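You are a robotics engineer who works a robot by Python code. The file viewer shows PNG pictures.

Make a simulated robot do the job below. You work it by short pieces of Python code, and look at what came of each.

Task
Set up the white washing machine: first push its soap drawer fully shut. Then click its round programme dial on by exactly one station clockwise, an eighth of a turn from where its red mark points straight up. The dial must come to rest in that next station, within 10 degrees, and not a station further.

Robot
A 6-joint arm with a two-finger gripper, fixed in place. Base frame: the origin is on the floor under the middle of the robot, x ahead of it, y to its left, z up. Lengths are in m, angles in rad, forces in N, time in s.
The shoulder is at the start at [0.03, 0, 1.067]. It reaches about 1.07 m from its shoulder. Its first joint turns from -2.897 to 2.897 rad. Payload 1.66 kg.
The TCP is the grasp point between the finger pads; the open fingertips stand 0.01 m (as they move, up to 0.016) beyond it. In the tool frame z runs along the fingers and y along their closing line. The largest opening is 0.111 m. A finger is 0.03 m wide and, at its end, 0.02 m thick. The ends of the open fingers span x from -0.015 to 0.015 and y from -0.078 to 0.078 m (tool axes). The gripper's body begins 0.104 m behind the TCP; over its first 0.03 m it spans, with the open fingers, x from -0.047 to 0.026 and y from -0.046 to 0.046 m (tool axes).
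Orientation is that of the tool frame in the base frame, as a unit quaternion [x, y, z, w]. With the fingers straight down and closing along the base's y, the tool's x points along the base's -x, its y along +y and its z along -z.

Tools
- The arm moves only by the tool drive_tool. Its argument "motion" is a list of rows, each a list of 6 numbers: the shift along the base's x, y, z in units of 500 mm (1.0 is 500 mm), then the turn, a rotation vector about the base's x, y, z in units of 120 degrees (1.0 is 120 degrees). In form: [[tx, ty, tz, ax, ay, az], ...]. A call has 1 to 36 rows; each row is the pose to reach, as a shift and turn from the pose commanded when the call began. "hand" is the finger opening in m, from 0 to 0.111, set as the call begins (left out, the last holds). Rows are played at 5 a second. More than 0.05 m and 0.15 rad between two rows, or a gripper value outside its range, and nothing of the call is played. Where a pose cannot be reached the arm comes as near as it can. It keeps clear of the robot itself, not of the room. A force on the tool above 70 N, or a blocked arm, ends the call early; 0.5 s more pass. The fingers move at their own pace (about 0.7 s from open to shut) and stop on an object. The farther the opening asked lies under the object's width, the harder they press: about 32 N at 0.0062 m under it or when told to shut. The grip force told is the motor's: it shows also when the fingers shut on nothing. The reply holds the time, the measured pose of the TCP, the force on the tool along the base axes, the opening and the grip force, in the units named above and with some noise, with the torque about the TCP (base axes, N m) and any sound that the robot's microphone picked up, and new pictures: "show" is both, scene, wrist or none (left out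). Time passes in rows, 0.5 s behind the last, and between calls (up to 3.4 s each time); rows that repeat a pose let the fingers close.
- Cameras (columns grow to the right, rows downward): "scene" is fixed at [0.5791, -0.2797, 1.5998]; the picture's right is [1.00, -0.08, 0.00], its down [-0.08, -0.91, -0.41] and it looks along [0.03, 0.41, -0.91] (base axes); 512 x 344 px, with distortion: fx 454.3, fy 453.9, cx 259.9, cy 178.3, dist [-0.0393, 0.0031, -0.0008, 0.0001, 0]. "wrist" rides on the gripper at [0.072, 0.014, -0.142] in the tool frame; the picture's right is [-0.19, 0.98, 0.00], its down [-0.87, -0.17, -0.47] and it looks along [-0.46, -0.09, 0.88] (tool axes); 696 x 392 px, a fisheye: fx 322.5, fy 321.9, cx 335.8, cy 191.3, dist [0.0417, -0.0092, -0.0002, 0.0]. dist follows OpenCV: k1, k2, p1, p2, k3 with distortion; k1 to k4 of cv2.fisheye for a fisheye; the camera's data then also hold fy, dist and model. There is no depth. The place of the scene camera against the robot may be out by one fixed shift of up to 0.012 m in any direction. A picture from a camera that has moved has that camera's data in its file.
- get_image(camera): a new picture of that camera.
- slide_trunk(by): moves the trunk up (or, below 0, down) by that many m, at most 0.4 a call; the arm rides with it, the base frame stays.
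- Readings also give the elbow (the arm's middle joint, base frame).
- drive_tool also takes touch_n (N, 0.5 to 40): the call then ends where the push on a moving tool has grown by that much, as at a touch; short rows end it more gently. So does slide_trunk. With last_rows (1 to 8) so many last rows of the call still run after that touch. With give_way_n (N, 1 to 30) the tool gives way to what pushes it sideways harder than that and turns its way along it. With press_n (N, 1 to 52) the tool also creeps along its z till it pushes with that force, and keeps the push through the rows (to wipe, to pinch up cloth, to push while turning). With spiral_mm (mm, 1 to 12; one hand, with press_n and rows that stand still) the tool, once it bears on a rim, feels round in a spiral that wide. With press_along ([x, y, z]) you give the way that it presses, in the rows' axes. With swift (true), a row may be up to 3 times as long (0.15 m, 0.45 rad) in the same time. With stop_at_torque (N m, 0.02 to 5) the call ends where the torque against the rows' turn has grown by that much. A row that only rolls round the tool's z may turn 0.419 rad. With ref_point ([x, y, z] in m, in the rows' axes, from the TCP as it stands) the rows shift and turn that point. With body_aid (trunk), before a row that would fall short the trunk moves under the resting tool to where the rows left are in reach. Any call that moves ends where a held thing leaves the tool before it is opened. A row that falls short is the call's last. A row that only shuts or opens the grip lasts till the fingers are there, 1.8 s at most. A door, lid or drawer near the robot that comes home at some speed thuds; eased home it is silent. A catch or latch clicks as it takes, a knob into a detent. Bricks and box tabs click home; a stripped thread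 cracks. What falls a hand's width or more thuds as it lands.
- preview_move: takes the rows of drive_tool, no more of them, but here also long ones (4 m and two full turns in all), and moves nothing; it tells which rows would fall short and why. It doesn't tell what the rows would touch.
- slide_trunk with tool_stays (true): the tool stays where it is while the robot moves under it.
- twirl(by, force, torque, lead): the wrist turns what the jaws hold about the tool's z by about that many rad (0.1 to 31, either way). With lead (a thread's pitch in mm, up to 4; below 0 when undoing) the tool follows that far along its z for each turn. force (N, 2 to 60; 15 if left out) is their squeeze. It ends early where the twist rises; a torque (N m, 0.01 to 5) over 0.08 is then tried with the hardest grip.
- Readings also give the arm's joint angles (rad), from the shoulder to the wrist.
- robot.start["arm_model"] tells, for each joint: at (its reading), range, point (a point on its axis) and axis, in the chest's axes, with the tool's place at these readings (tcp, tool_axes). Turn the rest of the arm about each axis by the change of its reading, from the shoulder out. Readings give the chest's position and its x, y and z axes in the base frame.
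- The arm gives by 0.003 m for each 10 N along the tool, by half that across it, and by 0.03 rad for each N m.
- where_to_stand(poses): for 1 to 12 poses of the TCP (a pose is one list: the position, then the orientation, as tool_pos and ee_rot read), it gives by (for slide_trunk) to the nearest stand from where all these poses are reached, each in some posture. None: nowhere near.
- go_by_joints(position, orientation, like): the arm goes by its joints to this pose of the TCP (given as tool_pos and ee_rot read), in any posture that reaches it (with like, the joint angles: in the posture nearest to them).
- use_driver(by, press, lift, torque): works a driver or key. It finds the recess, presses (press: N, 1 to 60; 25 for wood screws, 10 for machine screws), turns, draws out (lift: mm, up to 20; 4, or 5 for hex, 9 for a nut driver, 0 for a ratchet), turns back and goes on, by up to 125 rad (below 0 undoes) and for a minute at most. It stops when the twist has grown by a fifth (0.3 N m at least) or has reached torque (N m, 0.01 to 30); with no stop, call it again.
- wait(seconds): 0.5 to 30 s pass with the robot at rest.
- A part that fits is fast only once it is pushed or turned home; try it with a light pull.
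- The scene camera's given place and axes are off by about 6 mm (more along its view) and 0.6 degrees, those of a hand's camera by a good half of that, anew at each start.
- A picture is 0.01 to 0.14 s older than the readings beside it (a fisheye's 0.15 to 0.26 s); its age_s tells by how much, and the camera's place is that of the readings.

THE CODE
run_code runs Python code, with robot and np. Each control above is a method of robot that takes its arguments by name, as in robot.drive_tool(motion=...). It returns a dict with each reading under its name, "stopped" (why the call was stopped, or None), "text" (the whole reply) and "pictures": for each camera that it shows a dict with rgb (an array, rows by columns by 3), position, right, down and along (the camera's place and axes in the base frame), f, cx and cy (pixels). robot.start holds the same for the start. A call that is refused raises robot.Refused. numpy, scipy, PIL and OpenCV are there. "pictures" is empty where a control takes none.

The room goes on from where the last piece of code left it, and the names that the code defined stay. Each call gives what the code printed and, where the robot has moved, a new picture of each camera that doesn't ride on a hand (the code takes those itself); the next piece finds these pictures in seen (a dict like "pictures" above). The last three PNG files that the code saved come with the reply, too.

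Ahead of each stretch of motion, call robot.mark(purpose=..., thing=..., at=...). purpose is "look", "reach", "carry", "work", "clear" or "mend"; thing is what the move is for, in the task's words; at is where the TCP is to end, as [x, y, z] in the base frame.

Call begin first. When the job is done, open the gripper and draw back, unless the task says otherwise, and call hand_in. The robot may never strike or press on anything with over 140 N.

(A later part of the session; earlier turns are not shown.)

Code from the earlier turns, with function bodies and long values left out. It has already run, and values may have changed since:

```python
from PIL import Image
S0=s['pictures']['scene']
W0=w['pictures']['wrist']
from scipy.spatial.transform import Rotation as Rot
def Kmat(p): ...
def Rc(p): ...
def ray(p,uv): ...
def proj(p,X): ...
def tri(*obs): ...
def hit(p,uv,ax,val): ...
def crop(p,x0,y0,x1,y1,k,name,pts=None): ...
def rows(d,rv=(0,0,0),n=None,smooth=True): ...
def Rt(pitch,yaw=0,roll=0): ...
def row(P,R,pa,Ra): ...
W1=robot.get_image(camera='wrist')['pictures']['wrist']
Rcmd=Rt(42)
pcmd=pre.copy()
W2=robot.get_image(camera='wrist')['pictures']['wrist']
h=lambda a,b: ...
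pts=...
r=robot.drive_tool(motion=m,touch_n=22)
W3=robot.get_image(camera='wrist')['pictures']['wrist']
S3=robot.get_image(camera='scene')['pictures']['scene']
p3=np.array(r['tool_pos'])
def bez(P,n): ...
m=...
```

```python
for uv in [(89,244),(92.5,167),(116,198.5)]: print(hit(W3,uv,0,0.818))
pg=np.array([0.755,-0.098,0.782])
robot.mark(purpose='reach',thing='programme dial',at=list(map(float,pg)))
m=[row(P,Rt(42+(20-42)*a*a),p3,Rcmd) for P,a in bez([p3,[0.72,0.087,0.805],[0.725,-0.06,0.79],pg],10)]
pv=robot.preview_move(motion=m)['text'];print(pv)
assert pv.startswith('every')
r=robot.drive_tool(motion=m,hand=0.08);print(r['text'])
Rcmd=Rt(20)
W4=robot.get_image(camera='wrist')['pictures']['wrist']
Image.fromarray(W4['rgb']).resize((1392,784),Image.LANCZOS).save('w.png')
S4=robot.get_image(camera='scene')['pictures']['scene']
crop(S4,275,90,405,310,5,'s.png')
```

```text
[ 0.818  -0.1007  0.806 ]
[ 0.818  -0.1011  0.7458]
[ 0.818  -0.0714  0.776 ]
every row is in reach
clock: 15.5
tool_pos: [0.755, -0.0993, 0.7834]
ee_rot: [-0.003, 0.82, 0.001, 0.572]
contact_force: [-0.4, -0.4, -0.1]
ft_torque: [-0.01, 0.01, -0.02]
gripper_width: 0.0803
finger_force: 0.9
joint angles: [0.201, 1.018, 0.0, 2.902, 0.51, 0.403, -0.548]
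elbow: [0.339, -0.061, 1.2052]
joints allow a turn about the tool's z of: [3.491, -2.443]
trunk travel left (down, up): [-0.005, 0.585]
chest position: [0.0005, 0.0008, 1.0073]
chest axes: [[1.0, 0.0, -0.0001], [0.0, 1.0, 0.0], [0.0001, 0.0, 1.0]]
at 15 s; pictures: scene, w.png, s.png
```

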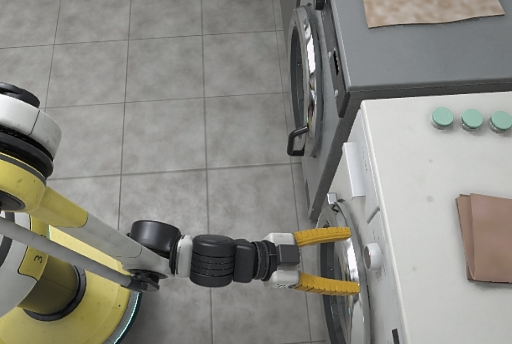

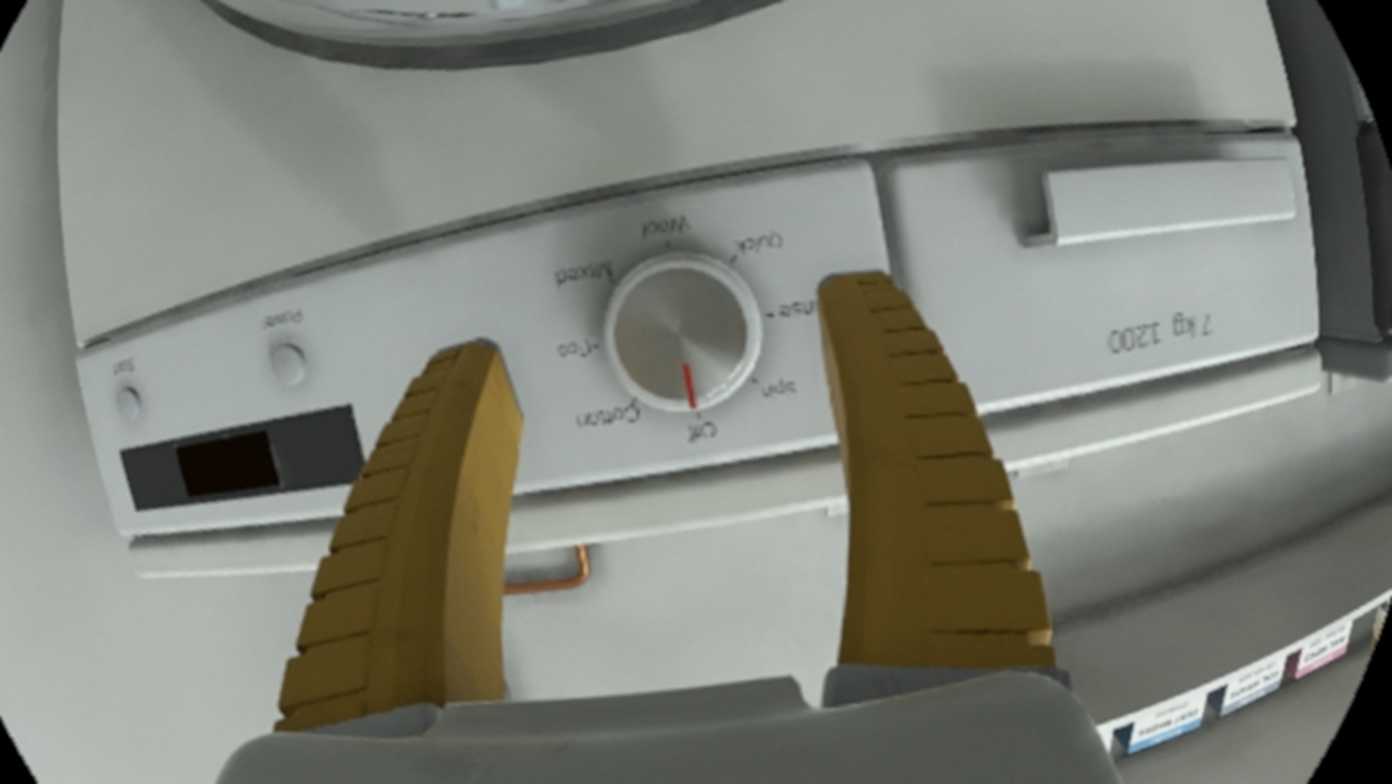

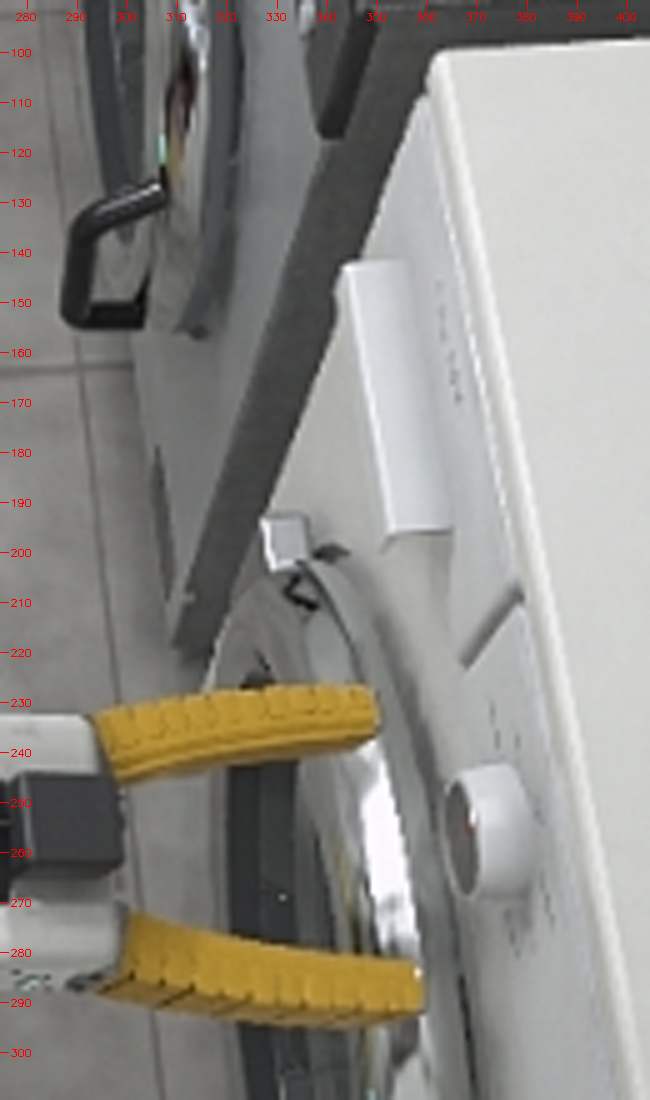

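```python
print('red outer',tri((W3,(68,231.5)),(W4,h(693,408))))
print('red inner',tri((W3,(68.5,211.5)),(W4,h(686,365))))
print('off',tri((W3,(89,244)),(W4,h(698,414))))
print('wool',tri((W3,(92.5,167)),(W4,h(668,245))))
print('rinse',tri((W3,(116,198.5)),(W4,h(770,315))))
print('eco',hit(W4,h(597,346),0,0.818))
for x in (0.793,0.797): print([hit(W4,h(*uv),0,x) for uv in [(680,333),(605,345),(757,320),(667,258),(694,411)]])
a=np.linspace(0,2*np.pi,24,endpoint=False)
C=np.array([0.797,-0.1,0.777])
circ=lambda x,rr:np.c_[np.full(24,x),C[1]+rr*np.cos(a),C[2]+rr*np.sin(a)]
crop(W4,270,100,415,230,7,'w.png',np.r_[proj(W4,circ(0.797,0.024))])
p4=np.array(r['tool_pos'])
G=np.array([0.799,-0.1,0.778])
for pit in (0,3,5,8):
    m=[row(pg+(G-pg)*t,Rt(20+(pit-20)*t),pg,Rcmd) for t in (0.25,0.5,0.75,1)]
    m+=[row(G,Rot.from_euler('x',d,degrees=True)*Rt(pit),pg,Rcmd) for d in np.linspace(5,50,10)]
    print(pit,robot.preview_move(motion=m)['text'])
```

```text
red outer (array([ 0.7954, -0.098 ,  0.8001]), [0.0, 0.0])
red inner (array([ 0.7949, -0.0978,  0.7863]), [0.0, 0.0])
off (array([ 0.8158, -0.0979,  0.8062]), [0.0002, 0.0002])
wool (array([ 0.8151, -0.0978,  0.7475]), [0.0001, 0.0001])
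rinse (array([ 0.815 , -0.0683,  0.7769]), [0.0003, 0.0003])
eco [ 0.818  -0.1284  0.7771]
[array([ 0.793 , -0.0978,  0.7762]), array([ 0.793 , -0.121 ,  0.7758]), array([ 0.793 , -0.0742,  0.7762]), array([ 0.793 , -0.0976,  0.7532]), array([ 0.793 , -0.0977,  0.8006])]
[array([ 0.797 , -0.098 ,  0.7764]), array([ 0.797 , -0.1218,  0.7761]), array([ 0.797 , -0.0739,  0.7765]), array([ 0.797 , -0.0979,  0.7529]), array([ 0.797 , -0.0979,  0.8013])]
0 would fall short: row 1, 2, 3, 4, 5, 6, 7, 8, 9, 10, 11, 12, 13, 14 (row 1: joint 3 at its end (1 is at the shoulder); short by 0.003 m and 0.035 rad; no clear posture reaches the last pose from here; it does with the tool turned by [0.0, 0.192, -0.175] rad about the base axes; with body_aid the robot looks for a place from which the rows are in reach)
3 would fall short: row 2, 3, 4 (row 2: joint 3 at its end (1 is at the shoulder); short by 0.01 m and 0.07 rad; no clear posture reaches the last pose from here; it does with the tool turned by [-0.017, 0.192, -0.175] rad about the base axes; with body_aid the robot looks for a place from which the rows are in reach)
5 every row is in reach
8 every row is in reach
at 15 s; pictures: scene, w.png
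```

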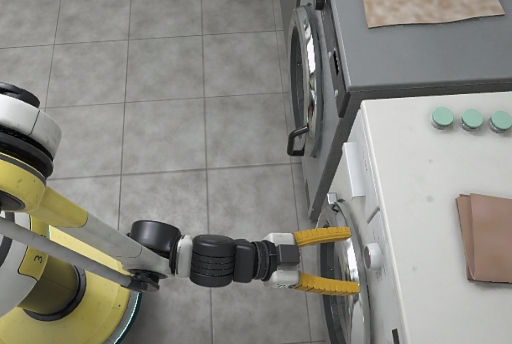

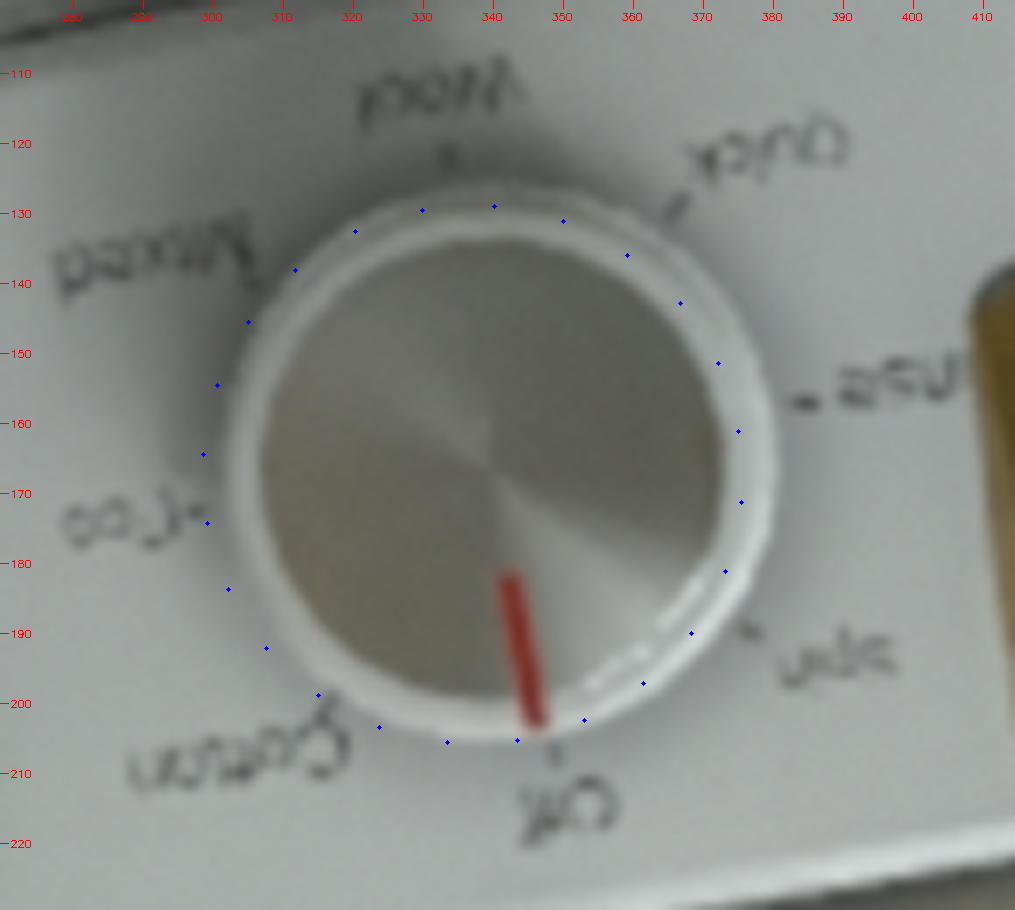

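```python
R4=Rot.from_quat(r['ee_rot'])
def tool_hit(p,uv,P,R,ax,val):
    o,d=ray(p,uv);o=R.inv().apply(o-P);d=R.inv().apply(d);return (o+d*(val-o[ax])/d[ax]).round(4)
print('cam in tool',R4.inv().apply(W4['position']-p4))
for uv in [(655,322),(668,400),(498,345),(522,415),(820,290),(828,370)]:
    print(uv,tool_hit(W4,h(*uv),p4,R4,0,0.015),tool_hit(W4,h(*uv),p4,R4,0,-0.015),tool_hit(W4,h(*uv),p4,R4,2,0.012))
T=[[sx*0.015,sy*0.04,z] for sx in(-1,1) for sy in (-1,1) for z in (0,0.014)]
crop(W4,200,110,470,260,5,'w.png',proj(W4,p4+R4.apply(T)))
T=[[sx*0.015,0,z] for sx in(-1,1) for z in (0,0.014)]
crop(W3,270,130,390,240,7,'w3.png',proj(W4,p4+R4.apply(T)))
```

```text
cam in tool [ 0.0715566  0.0140843 -0.1406595]
(655, 322) [ 0.015 -0.001 -0.002] [-0.015  -0.009   0.0715] [ 0.0093 -0.0025  0.012 ]
(668, 400) [ 0.015   0.0023 -0.0397] [-0.015  -0.0039  0.0138] [-0.014  -0.0037  0.012 ]
(498, 345) [ 0.015  -0.0411  0.0019] [-0.015  -0.0703  0.0776] [ 0.011 -0.045  0.012]
(522, 415) [ 0.015  -0.0263 -0.0362] [-0.015  -0.0477  0.0192] [-0.0111 -0.0449  0.012 ]
(820, 290) [0.015  0.0384 0.0003] [-0.015   0.0513  0.0751] [0.0103 0.0404 0.012 ]
(828, 370) [ 0.015   0.0318 -0.0386] [-0.015   0.0412  0.0156] [-0.013   0.0406  0.012 ]
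at 15 s; pictures: w.png, w3.png
```

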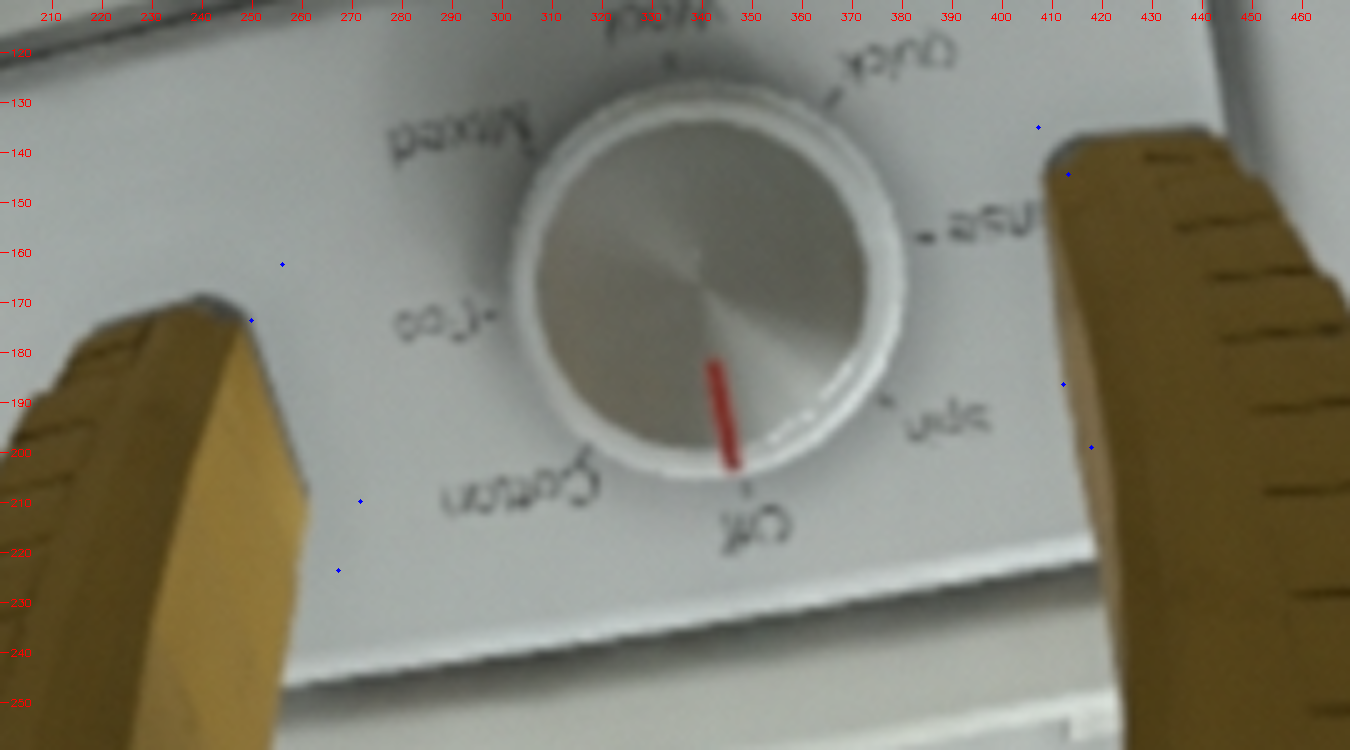

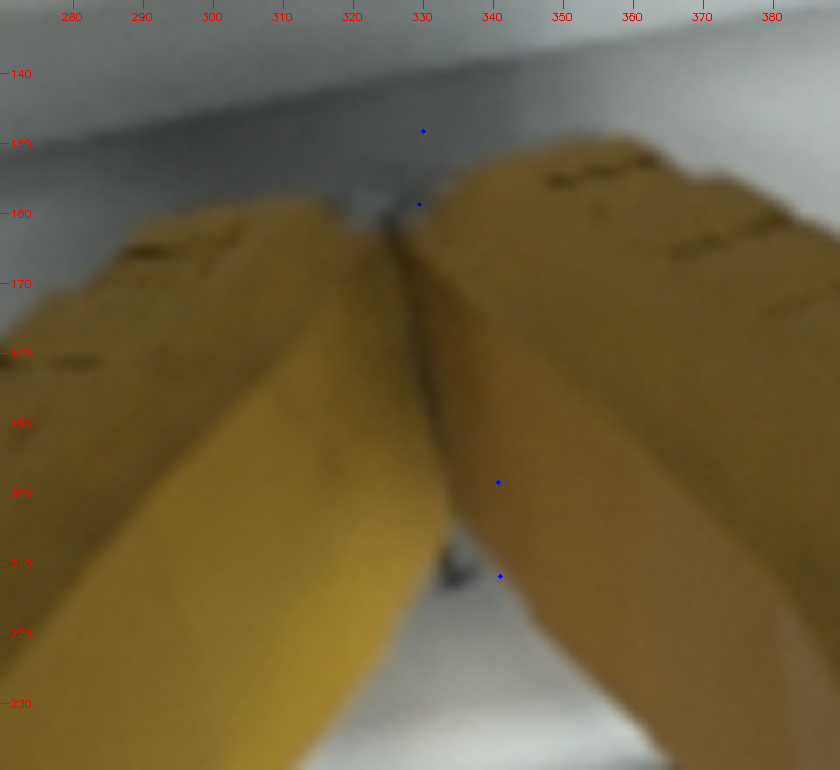

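```python
pc=np.array([0.7555,-0.0992,0.7828])
G=np.array([0.7975,-0.096,0.7772]);Rg=Rt(8)
robot.mark(purpose='reach',thing='programme dial',at=list(map(float,G)))
m=rows(G-pc,(Rg*Rcmd.inv()).as_rotvec(),n=5,smooth=False)
pv=robot.preview_move(motion=m)['text'];print(pv);assert pv.startswith('every')
r=robot.drive_tool(motion=m,hand=0.068,touch_n=6);print(r['text'])
Rcmd=Rg
W5=robot.get_image(camera='wrist')['pictures']['wrist']
Image.fromarray(W5['rgb']).resize((1392,784),Image.LANCZOS).save('w.png')
S5=robot.get_image(camera='scene')['pictures']['scene']
crop(S5,300,205,410,310,8,'s.png')
```

```text
every row is in reach
clock: 17.7
tool_pos: [0.7971, -0.0955, 0.7776]
ee_rot: [-0.002, 0.755, 0.003, 0.656]
contact_force: [-0.5, 0.1, -0.5]
ft_torque: [0.02, 0.03, -0.05]
gripper_width: 0.0685
finger_force: 1.1
joint angles: [0.183, 1.187, 0.0, 2.901, 0.929, 0.234, -0.939]
elbow: [0.3724, -0.0623, 1.1475]
joints allow a turn about the tool's z of: [3.84, -2.094]
trunk travel left (down, up): [-0.005, 0.585]
chest position: [0.0003, 0.001, 1.0073]
chest axes: [[1.0, 0.0, 0.0001], [0.0, 1.0, -0.0001], [-0.0001, 0.0001, 1.0]]
at 18 s; pictures: scene, w.png, s.png
```

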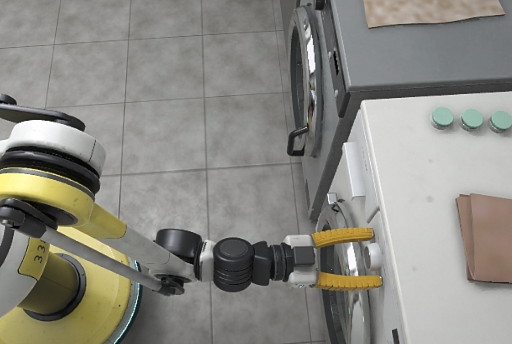

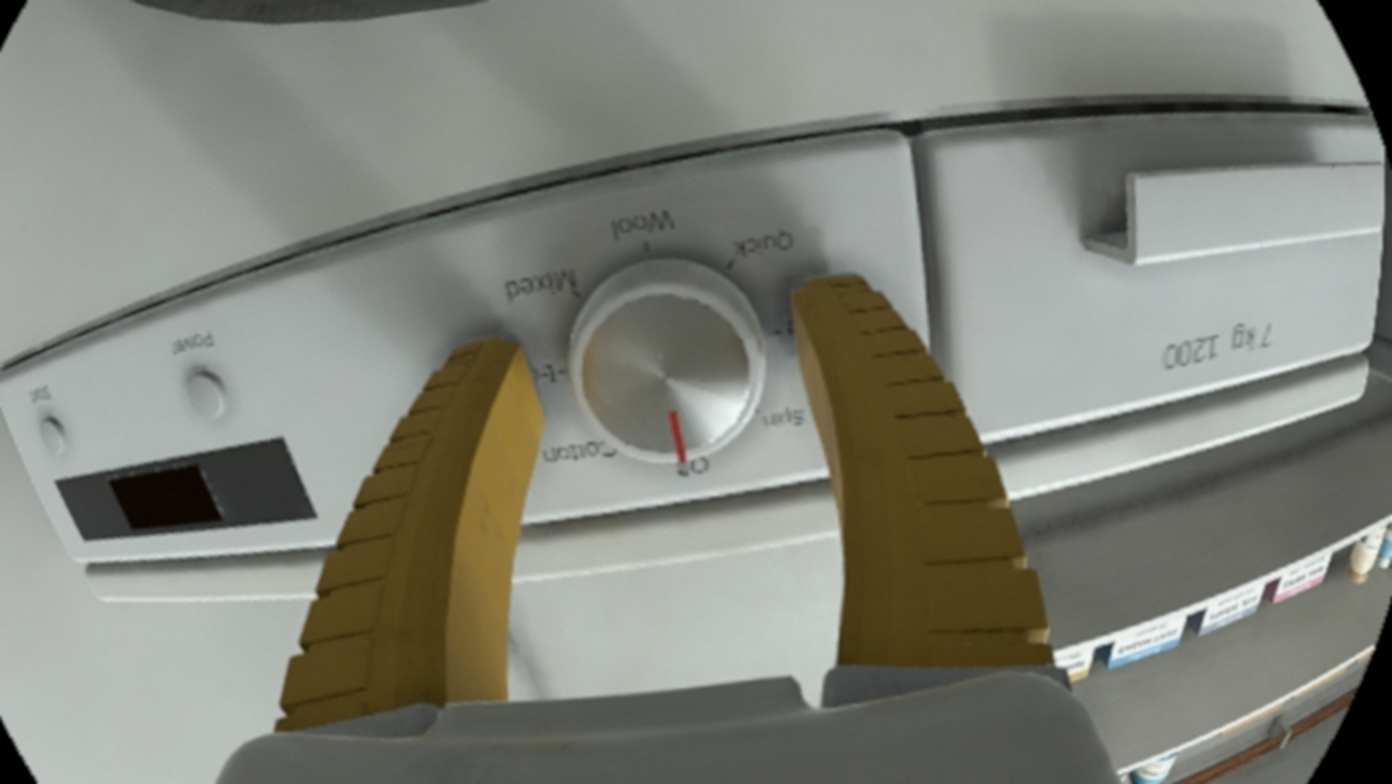

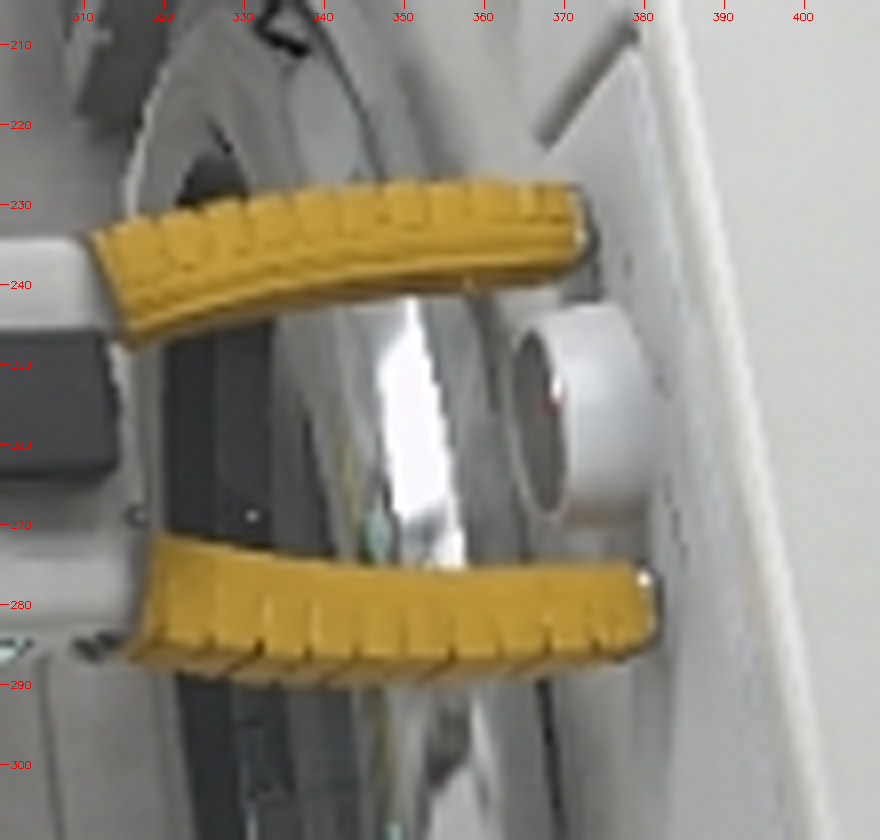

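```python
robot.mark(purpose='reach',thing='programme dial',at=list(map(float,G)))
r=robot.drive_tool(motion=[[0]*6],hand=0.040);print(r['text'])
W6=robot.get_image(camera='wrist')['pictures']['wrist']
crop(W6,230,90,440,260,5,'w.png')
def red_angle(p,x=0.795):
    im=p['rgb'].astype(int);c=proj(p,np.array([x,-0.098,0.7767]))[0]
    mk=(im[...,0]-np.maximum(im[...,1],im[...,2])>35)&(abs(im[...,1]-im[...,2])<15)
    v,u=np.nonzero(mk);k=np.hypot(u-c[0],v-c[1])<55
    P=np.array([hit(p,(a,b),0,x) for a,b in zip(u[k],v[k])])[:,1:]
    mu=P.mean(0);d=np.linalg.svd(P-mu)[2][0];e=mu-[-0.098,0.7767];d*=np.sign(d@e)
    return len(P),round(np.degrees(np.arctan2(-d[0],d[1])),1),round(np.degrees(np.arctan2(-e[0],e[1])),1)
print(red_angle(W4),red_angle(W5),red_angle(W6))
mt=rows([0,0,0],[np.radians(45),0,0],n=10)
print(robot.preview_move(motion=mt)['text'])
```

```text
clock: 19.1
tool_pos: [0.7961, -0.0939, 0.7776]
ee_rot: [-0.002, 0.754, 0.003, 0.657]
contact_force: [-1.7, 2.9, 3.4]
mean force: [-1.66, 1.41, 1.48]
ft_torque: [0.03, -0.02, -0.01]
gripper_width: 0.0443
finger_force: 18.8
joint angles: [0.183, 1.187, 0.0, 2.904, 0.939, 0.236, -0.951]
elbow: [0.3718, -0.0653, 1.1468]
joints allow a turn about the tool's z of: [3.84, -2.094]
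trunk travel left (down, up): [-0.005, 0.585]
chest position: [-0.0, 0.0011, 1.0074]
chest axes: [[1.0, 0.0, 0.0004], [0.0, 1.0, -0.0002], [-0.0004, 0.0002, 1.0]]
(81, np.float64(-1.1), np.float64(0.1)) (111, np.float64(-0.4), np.float64(-5.4)) (103, np.float64(0.2), np.float64(1.7))
every row is in reach
at 19 s; pictures: scene, w.png
```

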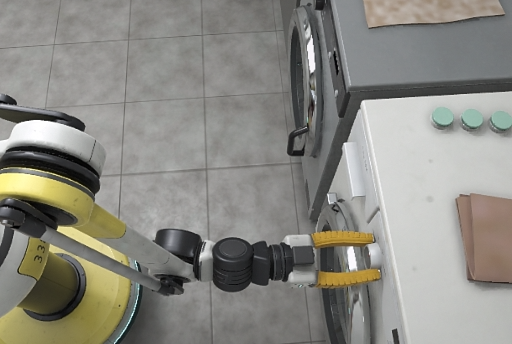

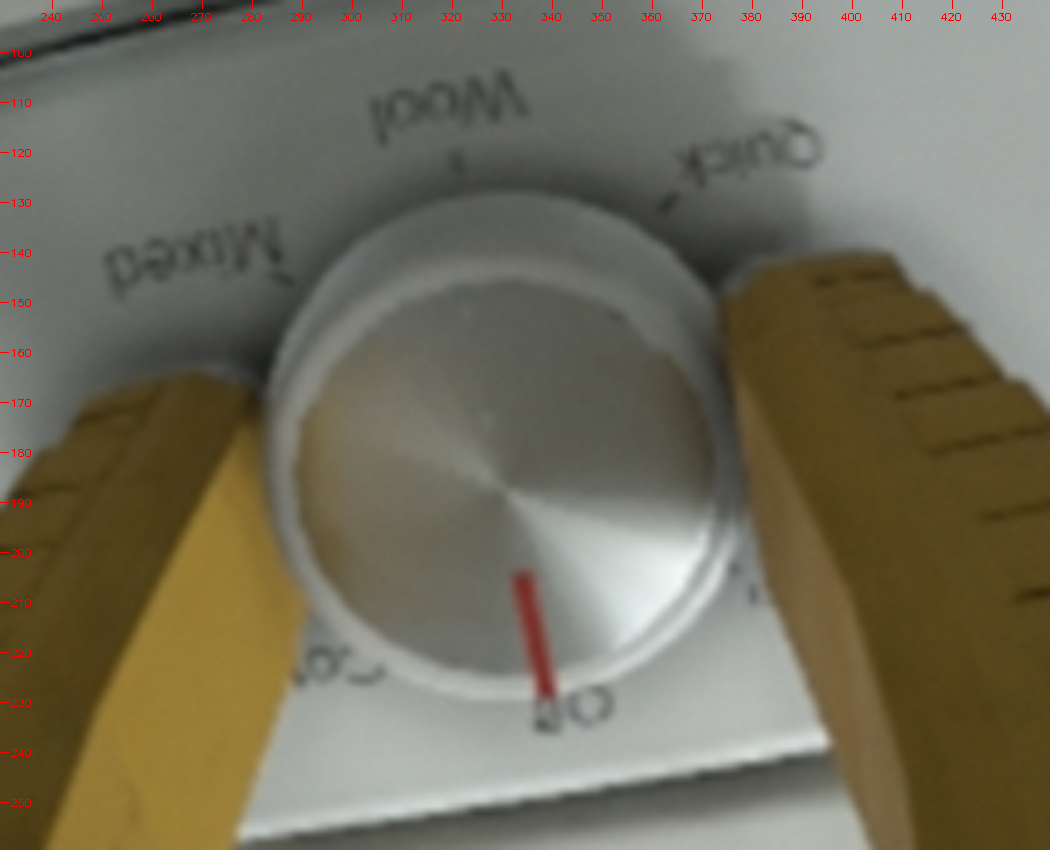

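```python
robot.mark(purpose='work',thing='programme dial',at=list(map(float,G)))
r=robot.drive_tool(motion=mt,hand=0.037,stop_at_torque=1.0);print(r['text'])
W7=robot.get_image(camera='wrist')['pictures']['wrist']
crop(W7,230,90,440,260,5,'w.png')
print(red_angle(W7),np.degrees((Rot.from_quat(r['ee_rot'])*Rg.inv()).as_rotvec()))
```

```text
clock: 21.4
tool_pos: [0.7963, -0.0952, 0.777]
ee_rot: [0.249, 0.696, 0.289, 0.608]
contact_force: [-2.9, 5.0, 3.3]
ft_torque: [0.02, -0.1, 0.02]
gripper_width: 0.0432
finger_force: 24.1
joint angles: [0.229, 1.22, 0.0, 2.902, 1.29, 0.342, -0.518]
elbow: [0.3735, -0.0799, 1.1364]
joints allow a turn about the tool's z of: [3.491, -2.443]
trunk travel left (down, up): [-0.005, 0.585]
chest position: [-0.0, 0.0011, 1.0074]
chest axes: [[1.0, 0.0, 0.0004], [0.0, 1.0, -0.0002], [-0.0004, 0.0002, 1.0]]
heard: click
(87, np.float64(44.5), np.float64(49.6)) [44.85898578 -0.26415871  0.19736859]
at 21 s; pictures: scene, w.png
```

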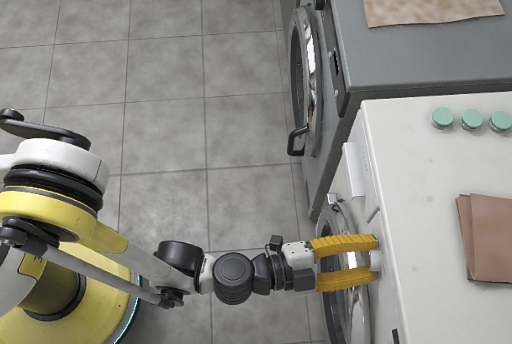

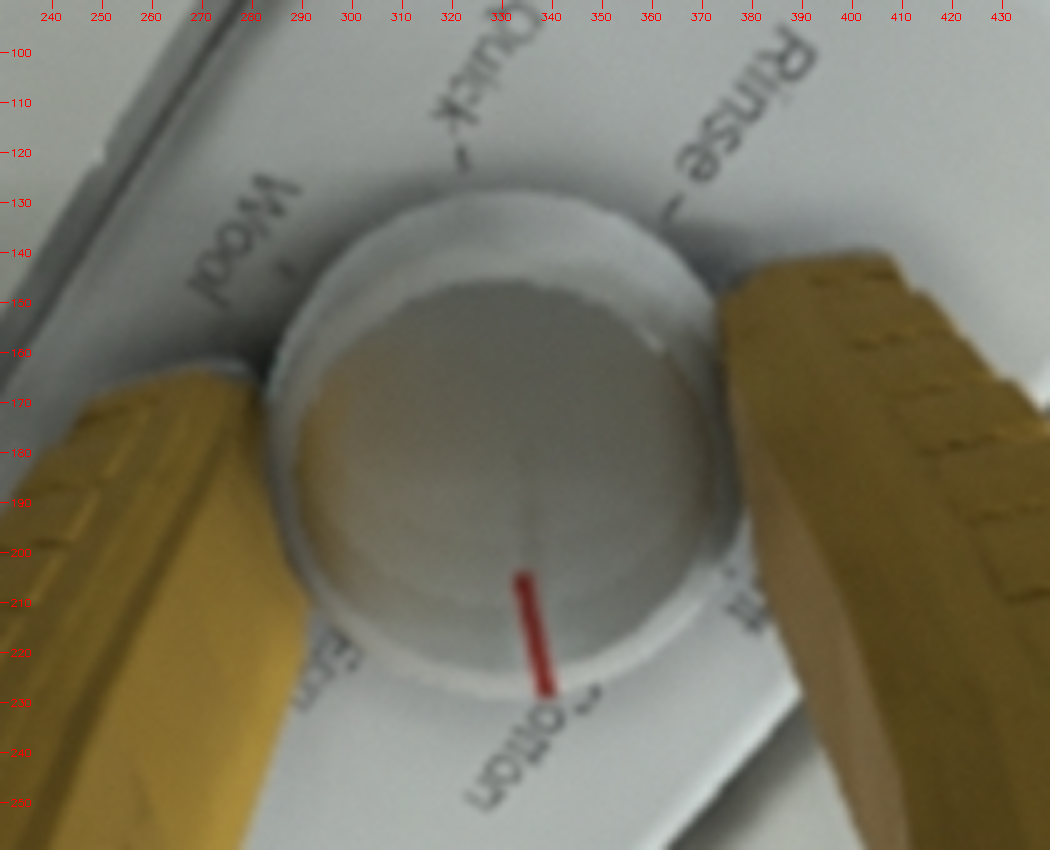

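```python
Rn=Rot.from_euler('x',45,degrees=True)*Rg
way=[(-0.006,0,2.5),(-0.018,0,7),(-0.036,0.003,13),(-0.060,0.014,21),(-0.085,0.03,28),(-0.105,0.045,33),(-0.113,0.052,35)]
mb=[row(G+[dx,0,dz],Rot.from_euler('y',p,degrees=True)*Rn,G,Rn) for dx,dz,p in way]
pv=robot.preview_move(motion=mb)['text'];print(pv);assert pv.startswith('every')
robot.mark(purpose='clear',thing='programme dial',at=list(map(float,G+[-0.113,0,0.052])))
r=robot.drive_tool(motion=[[0]*6],hand=0.08);print(r['gripper_width'],r['contact_force'])
assert r['gripper_width']>0.07
r=robot.drive_tool(motion=mb);print(r['text'])
W8=robot.get_image(camera='wrist')['pictures']['wrist']
Image.fromarray(W8['rgb']).resize((1392,784),Image.LANCZOS).save('w.png')
S8=robot.get_image(camera='scene')['pictures']['scene']
crop(S8,275,90,405,310,5,'s.png')
print(red_angle(W8))
```

```text
every row is in reach
0.0805 [0.2, 0.4, -0.5]
clock: 24.4
tool_pos: [0.6858, -0.0958, 0.8292]
ee_rot: [0.325, 0.847, 0.2, 0.37]
contact_force: [0.0, 0.3, 0.3]
ft_torque: [-0.01, 0.0, -0.03]
gripper_width: 0.0805
finger_force: 0.9
joint angles: [0.251, 0.665, 0.0, 2.691, 0.414, 0.784, 0.305]
elbow: [0.2508, -0.0589, 1.3029]
joints allow a turn about the tool's z of: [2.618, -3.316]
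trunk travel left (down, up): [-0.005, 0.585]
chest position: [0.0006, 0.0008, 1.0073]
chest axes: [[1.0, 0.0, -0.0002], [0.0, 1.0, 0.0001], [0.0002, -0.0001, 1.0]]
(46, np.float64(43.8), np.float64(51.9))
at 24 s; pictures: scene, w.png, s.png
```

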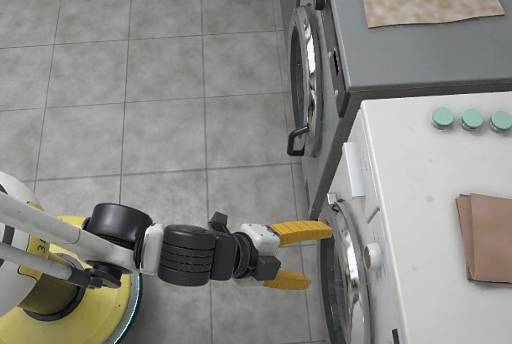

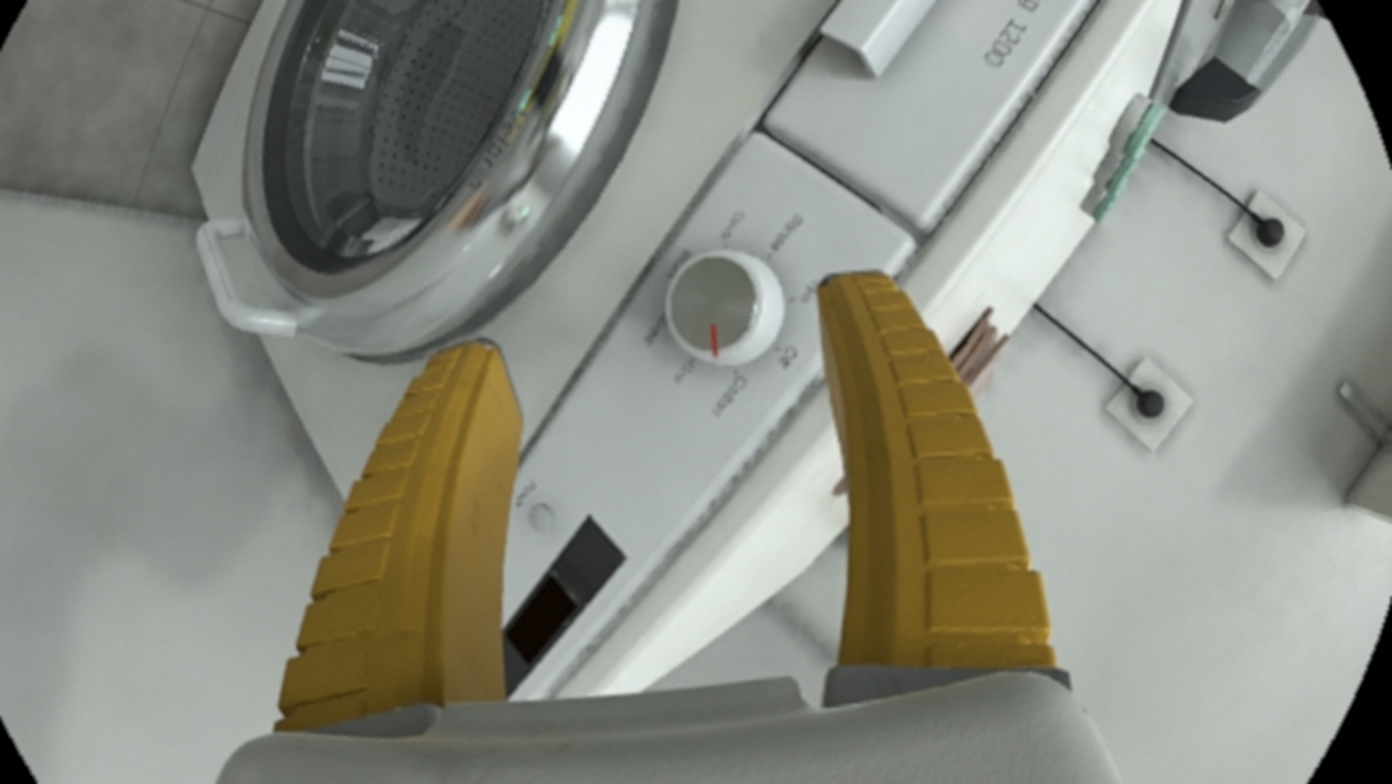

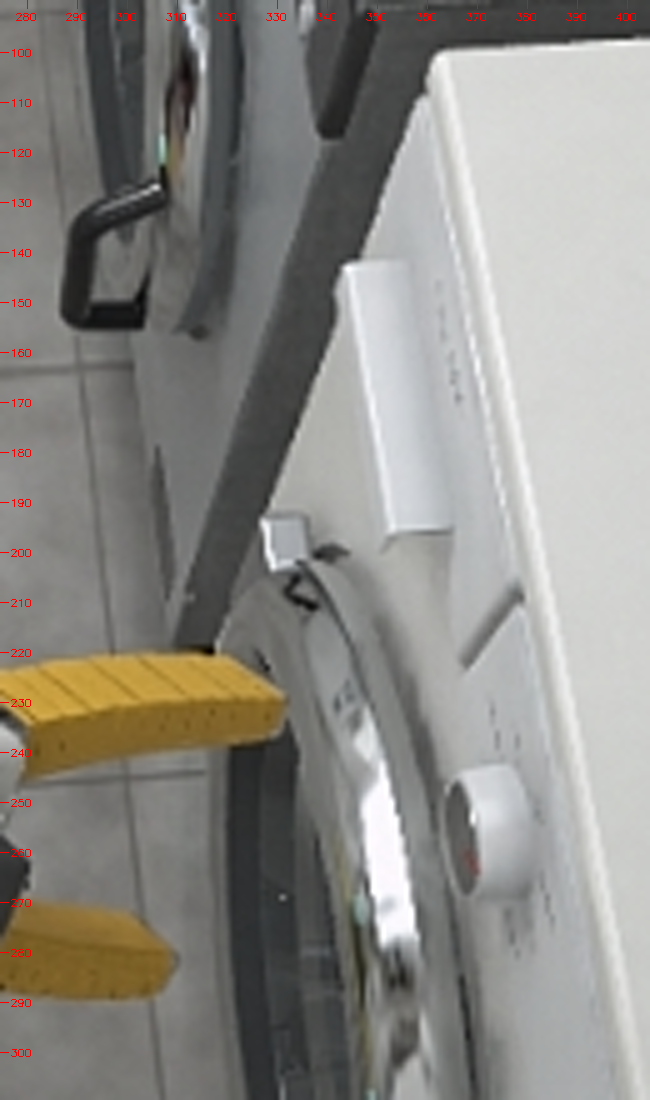

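Request:
hand_in()

```text
Handed in.
```

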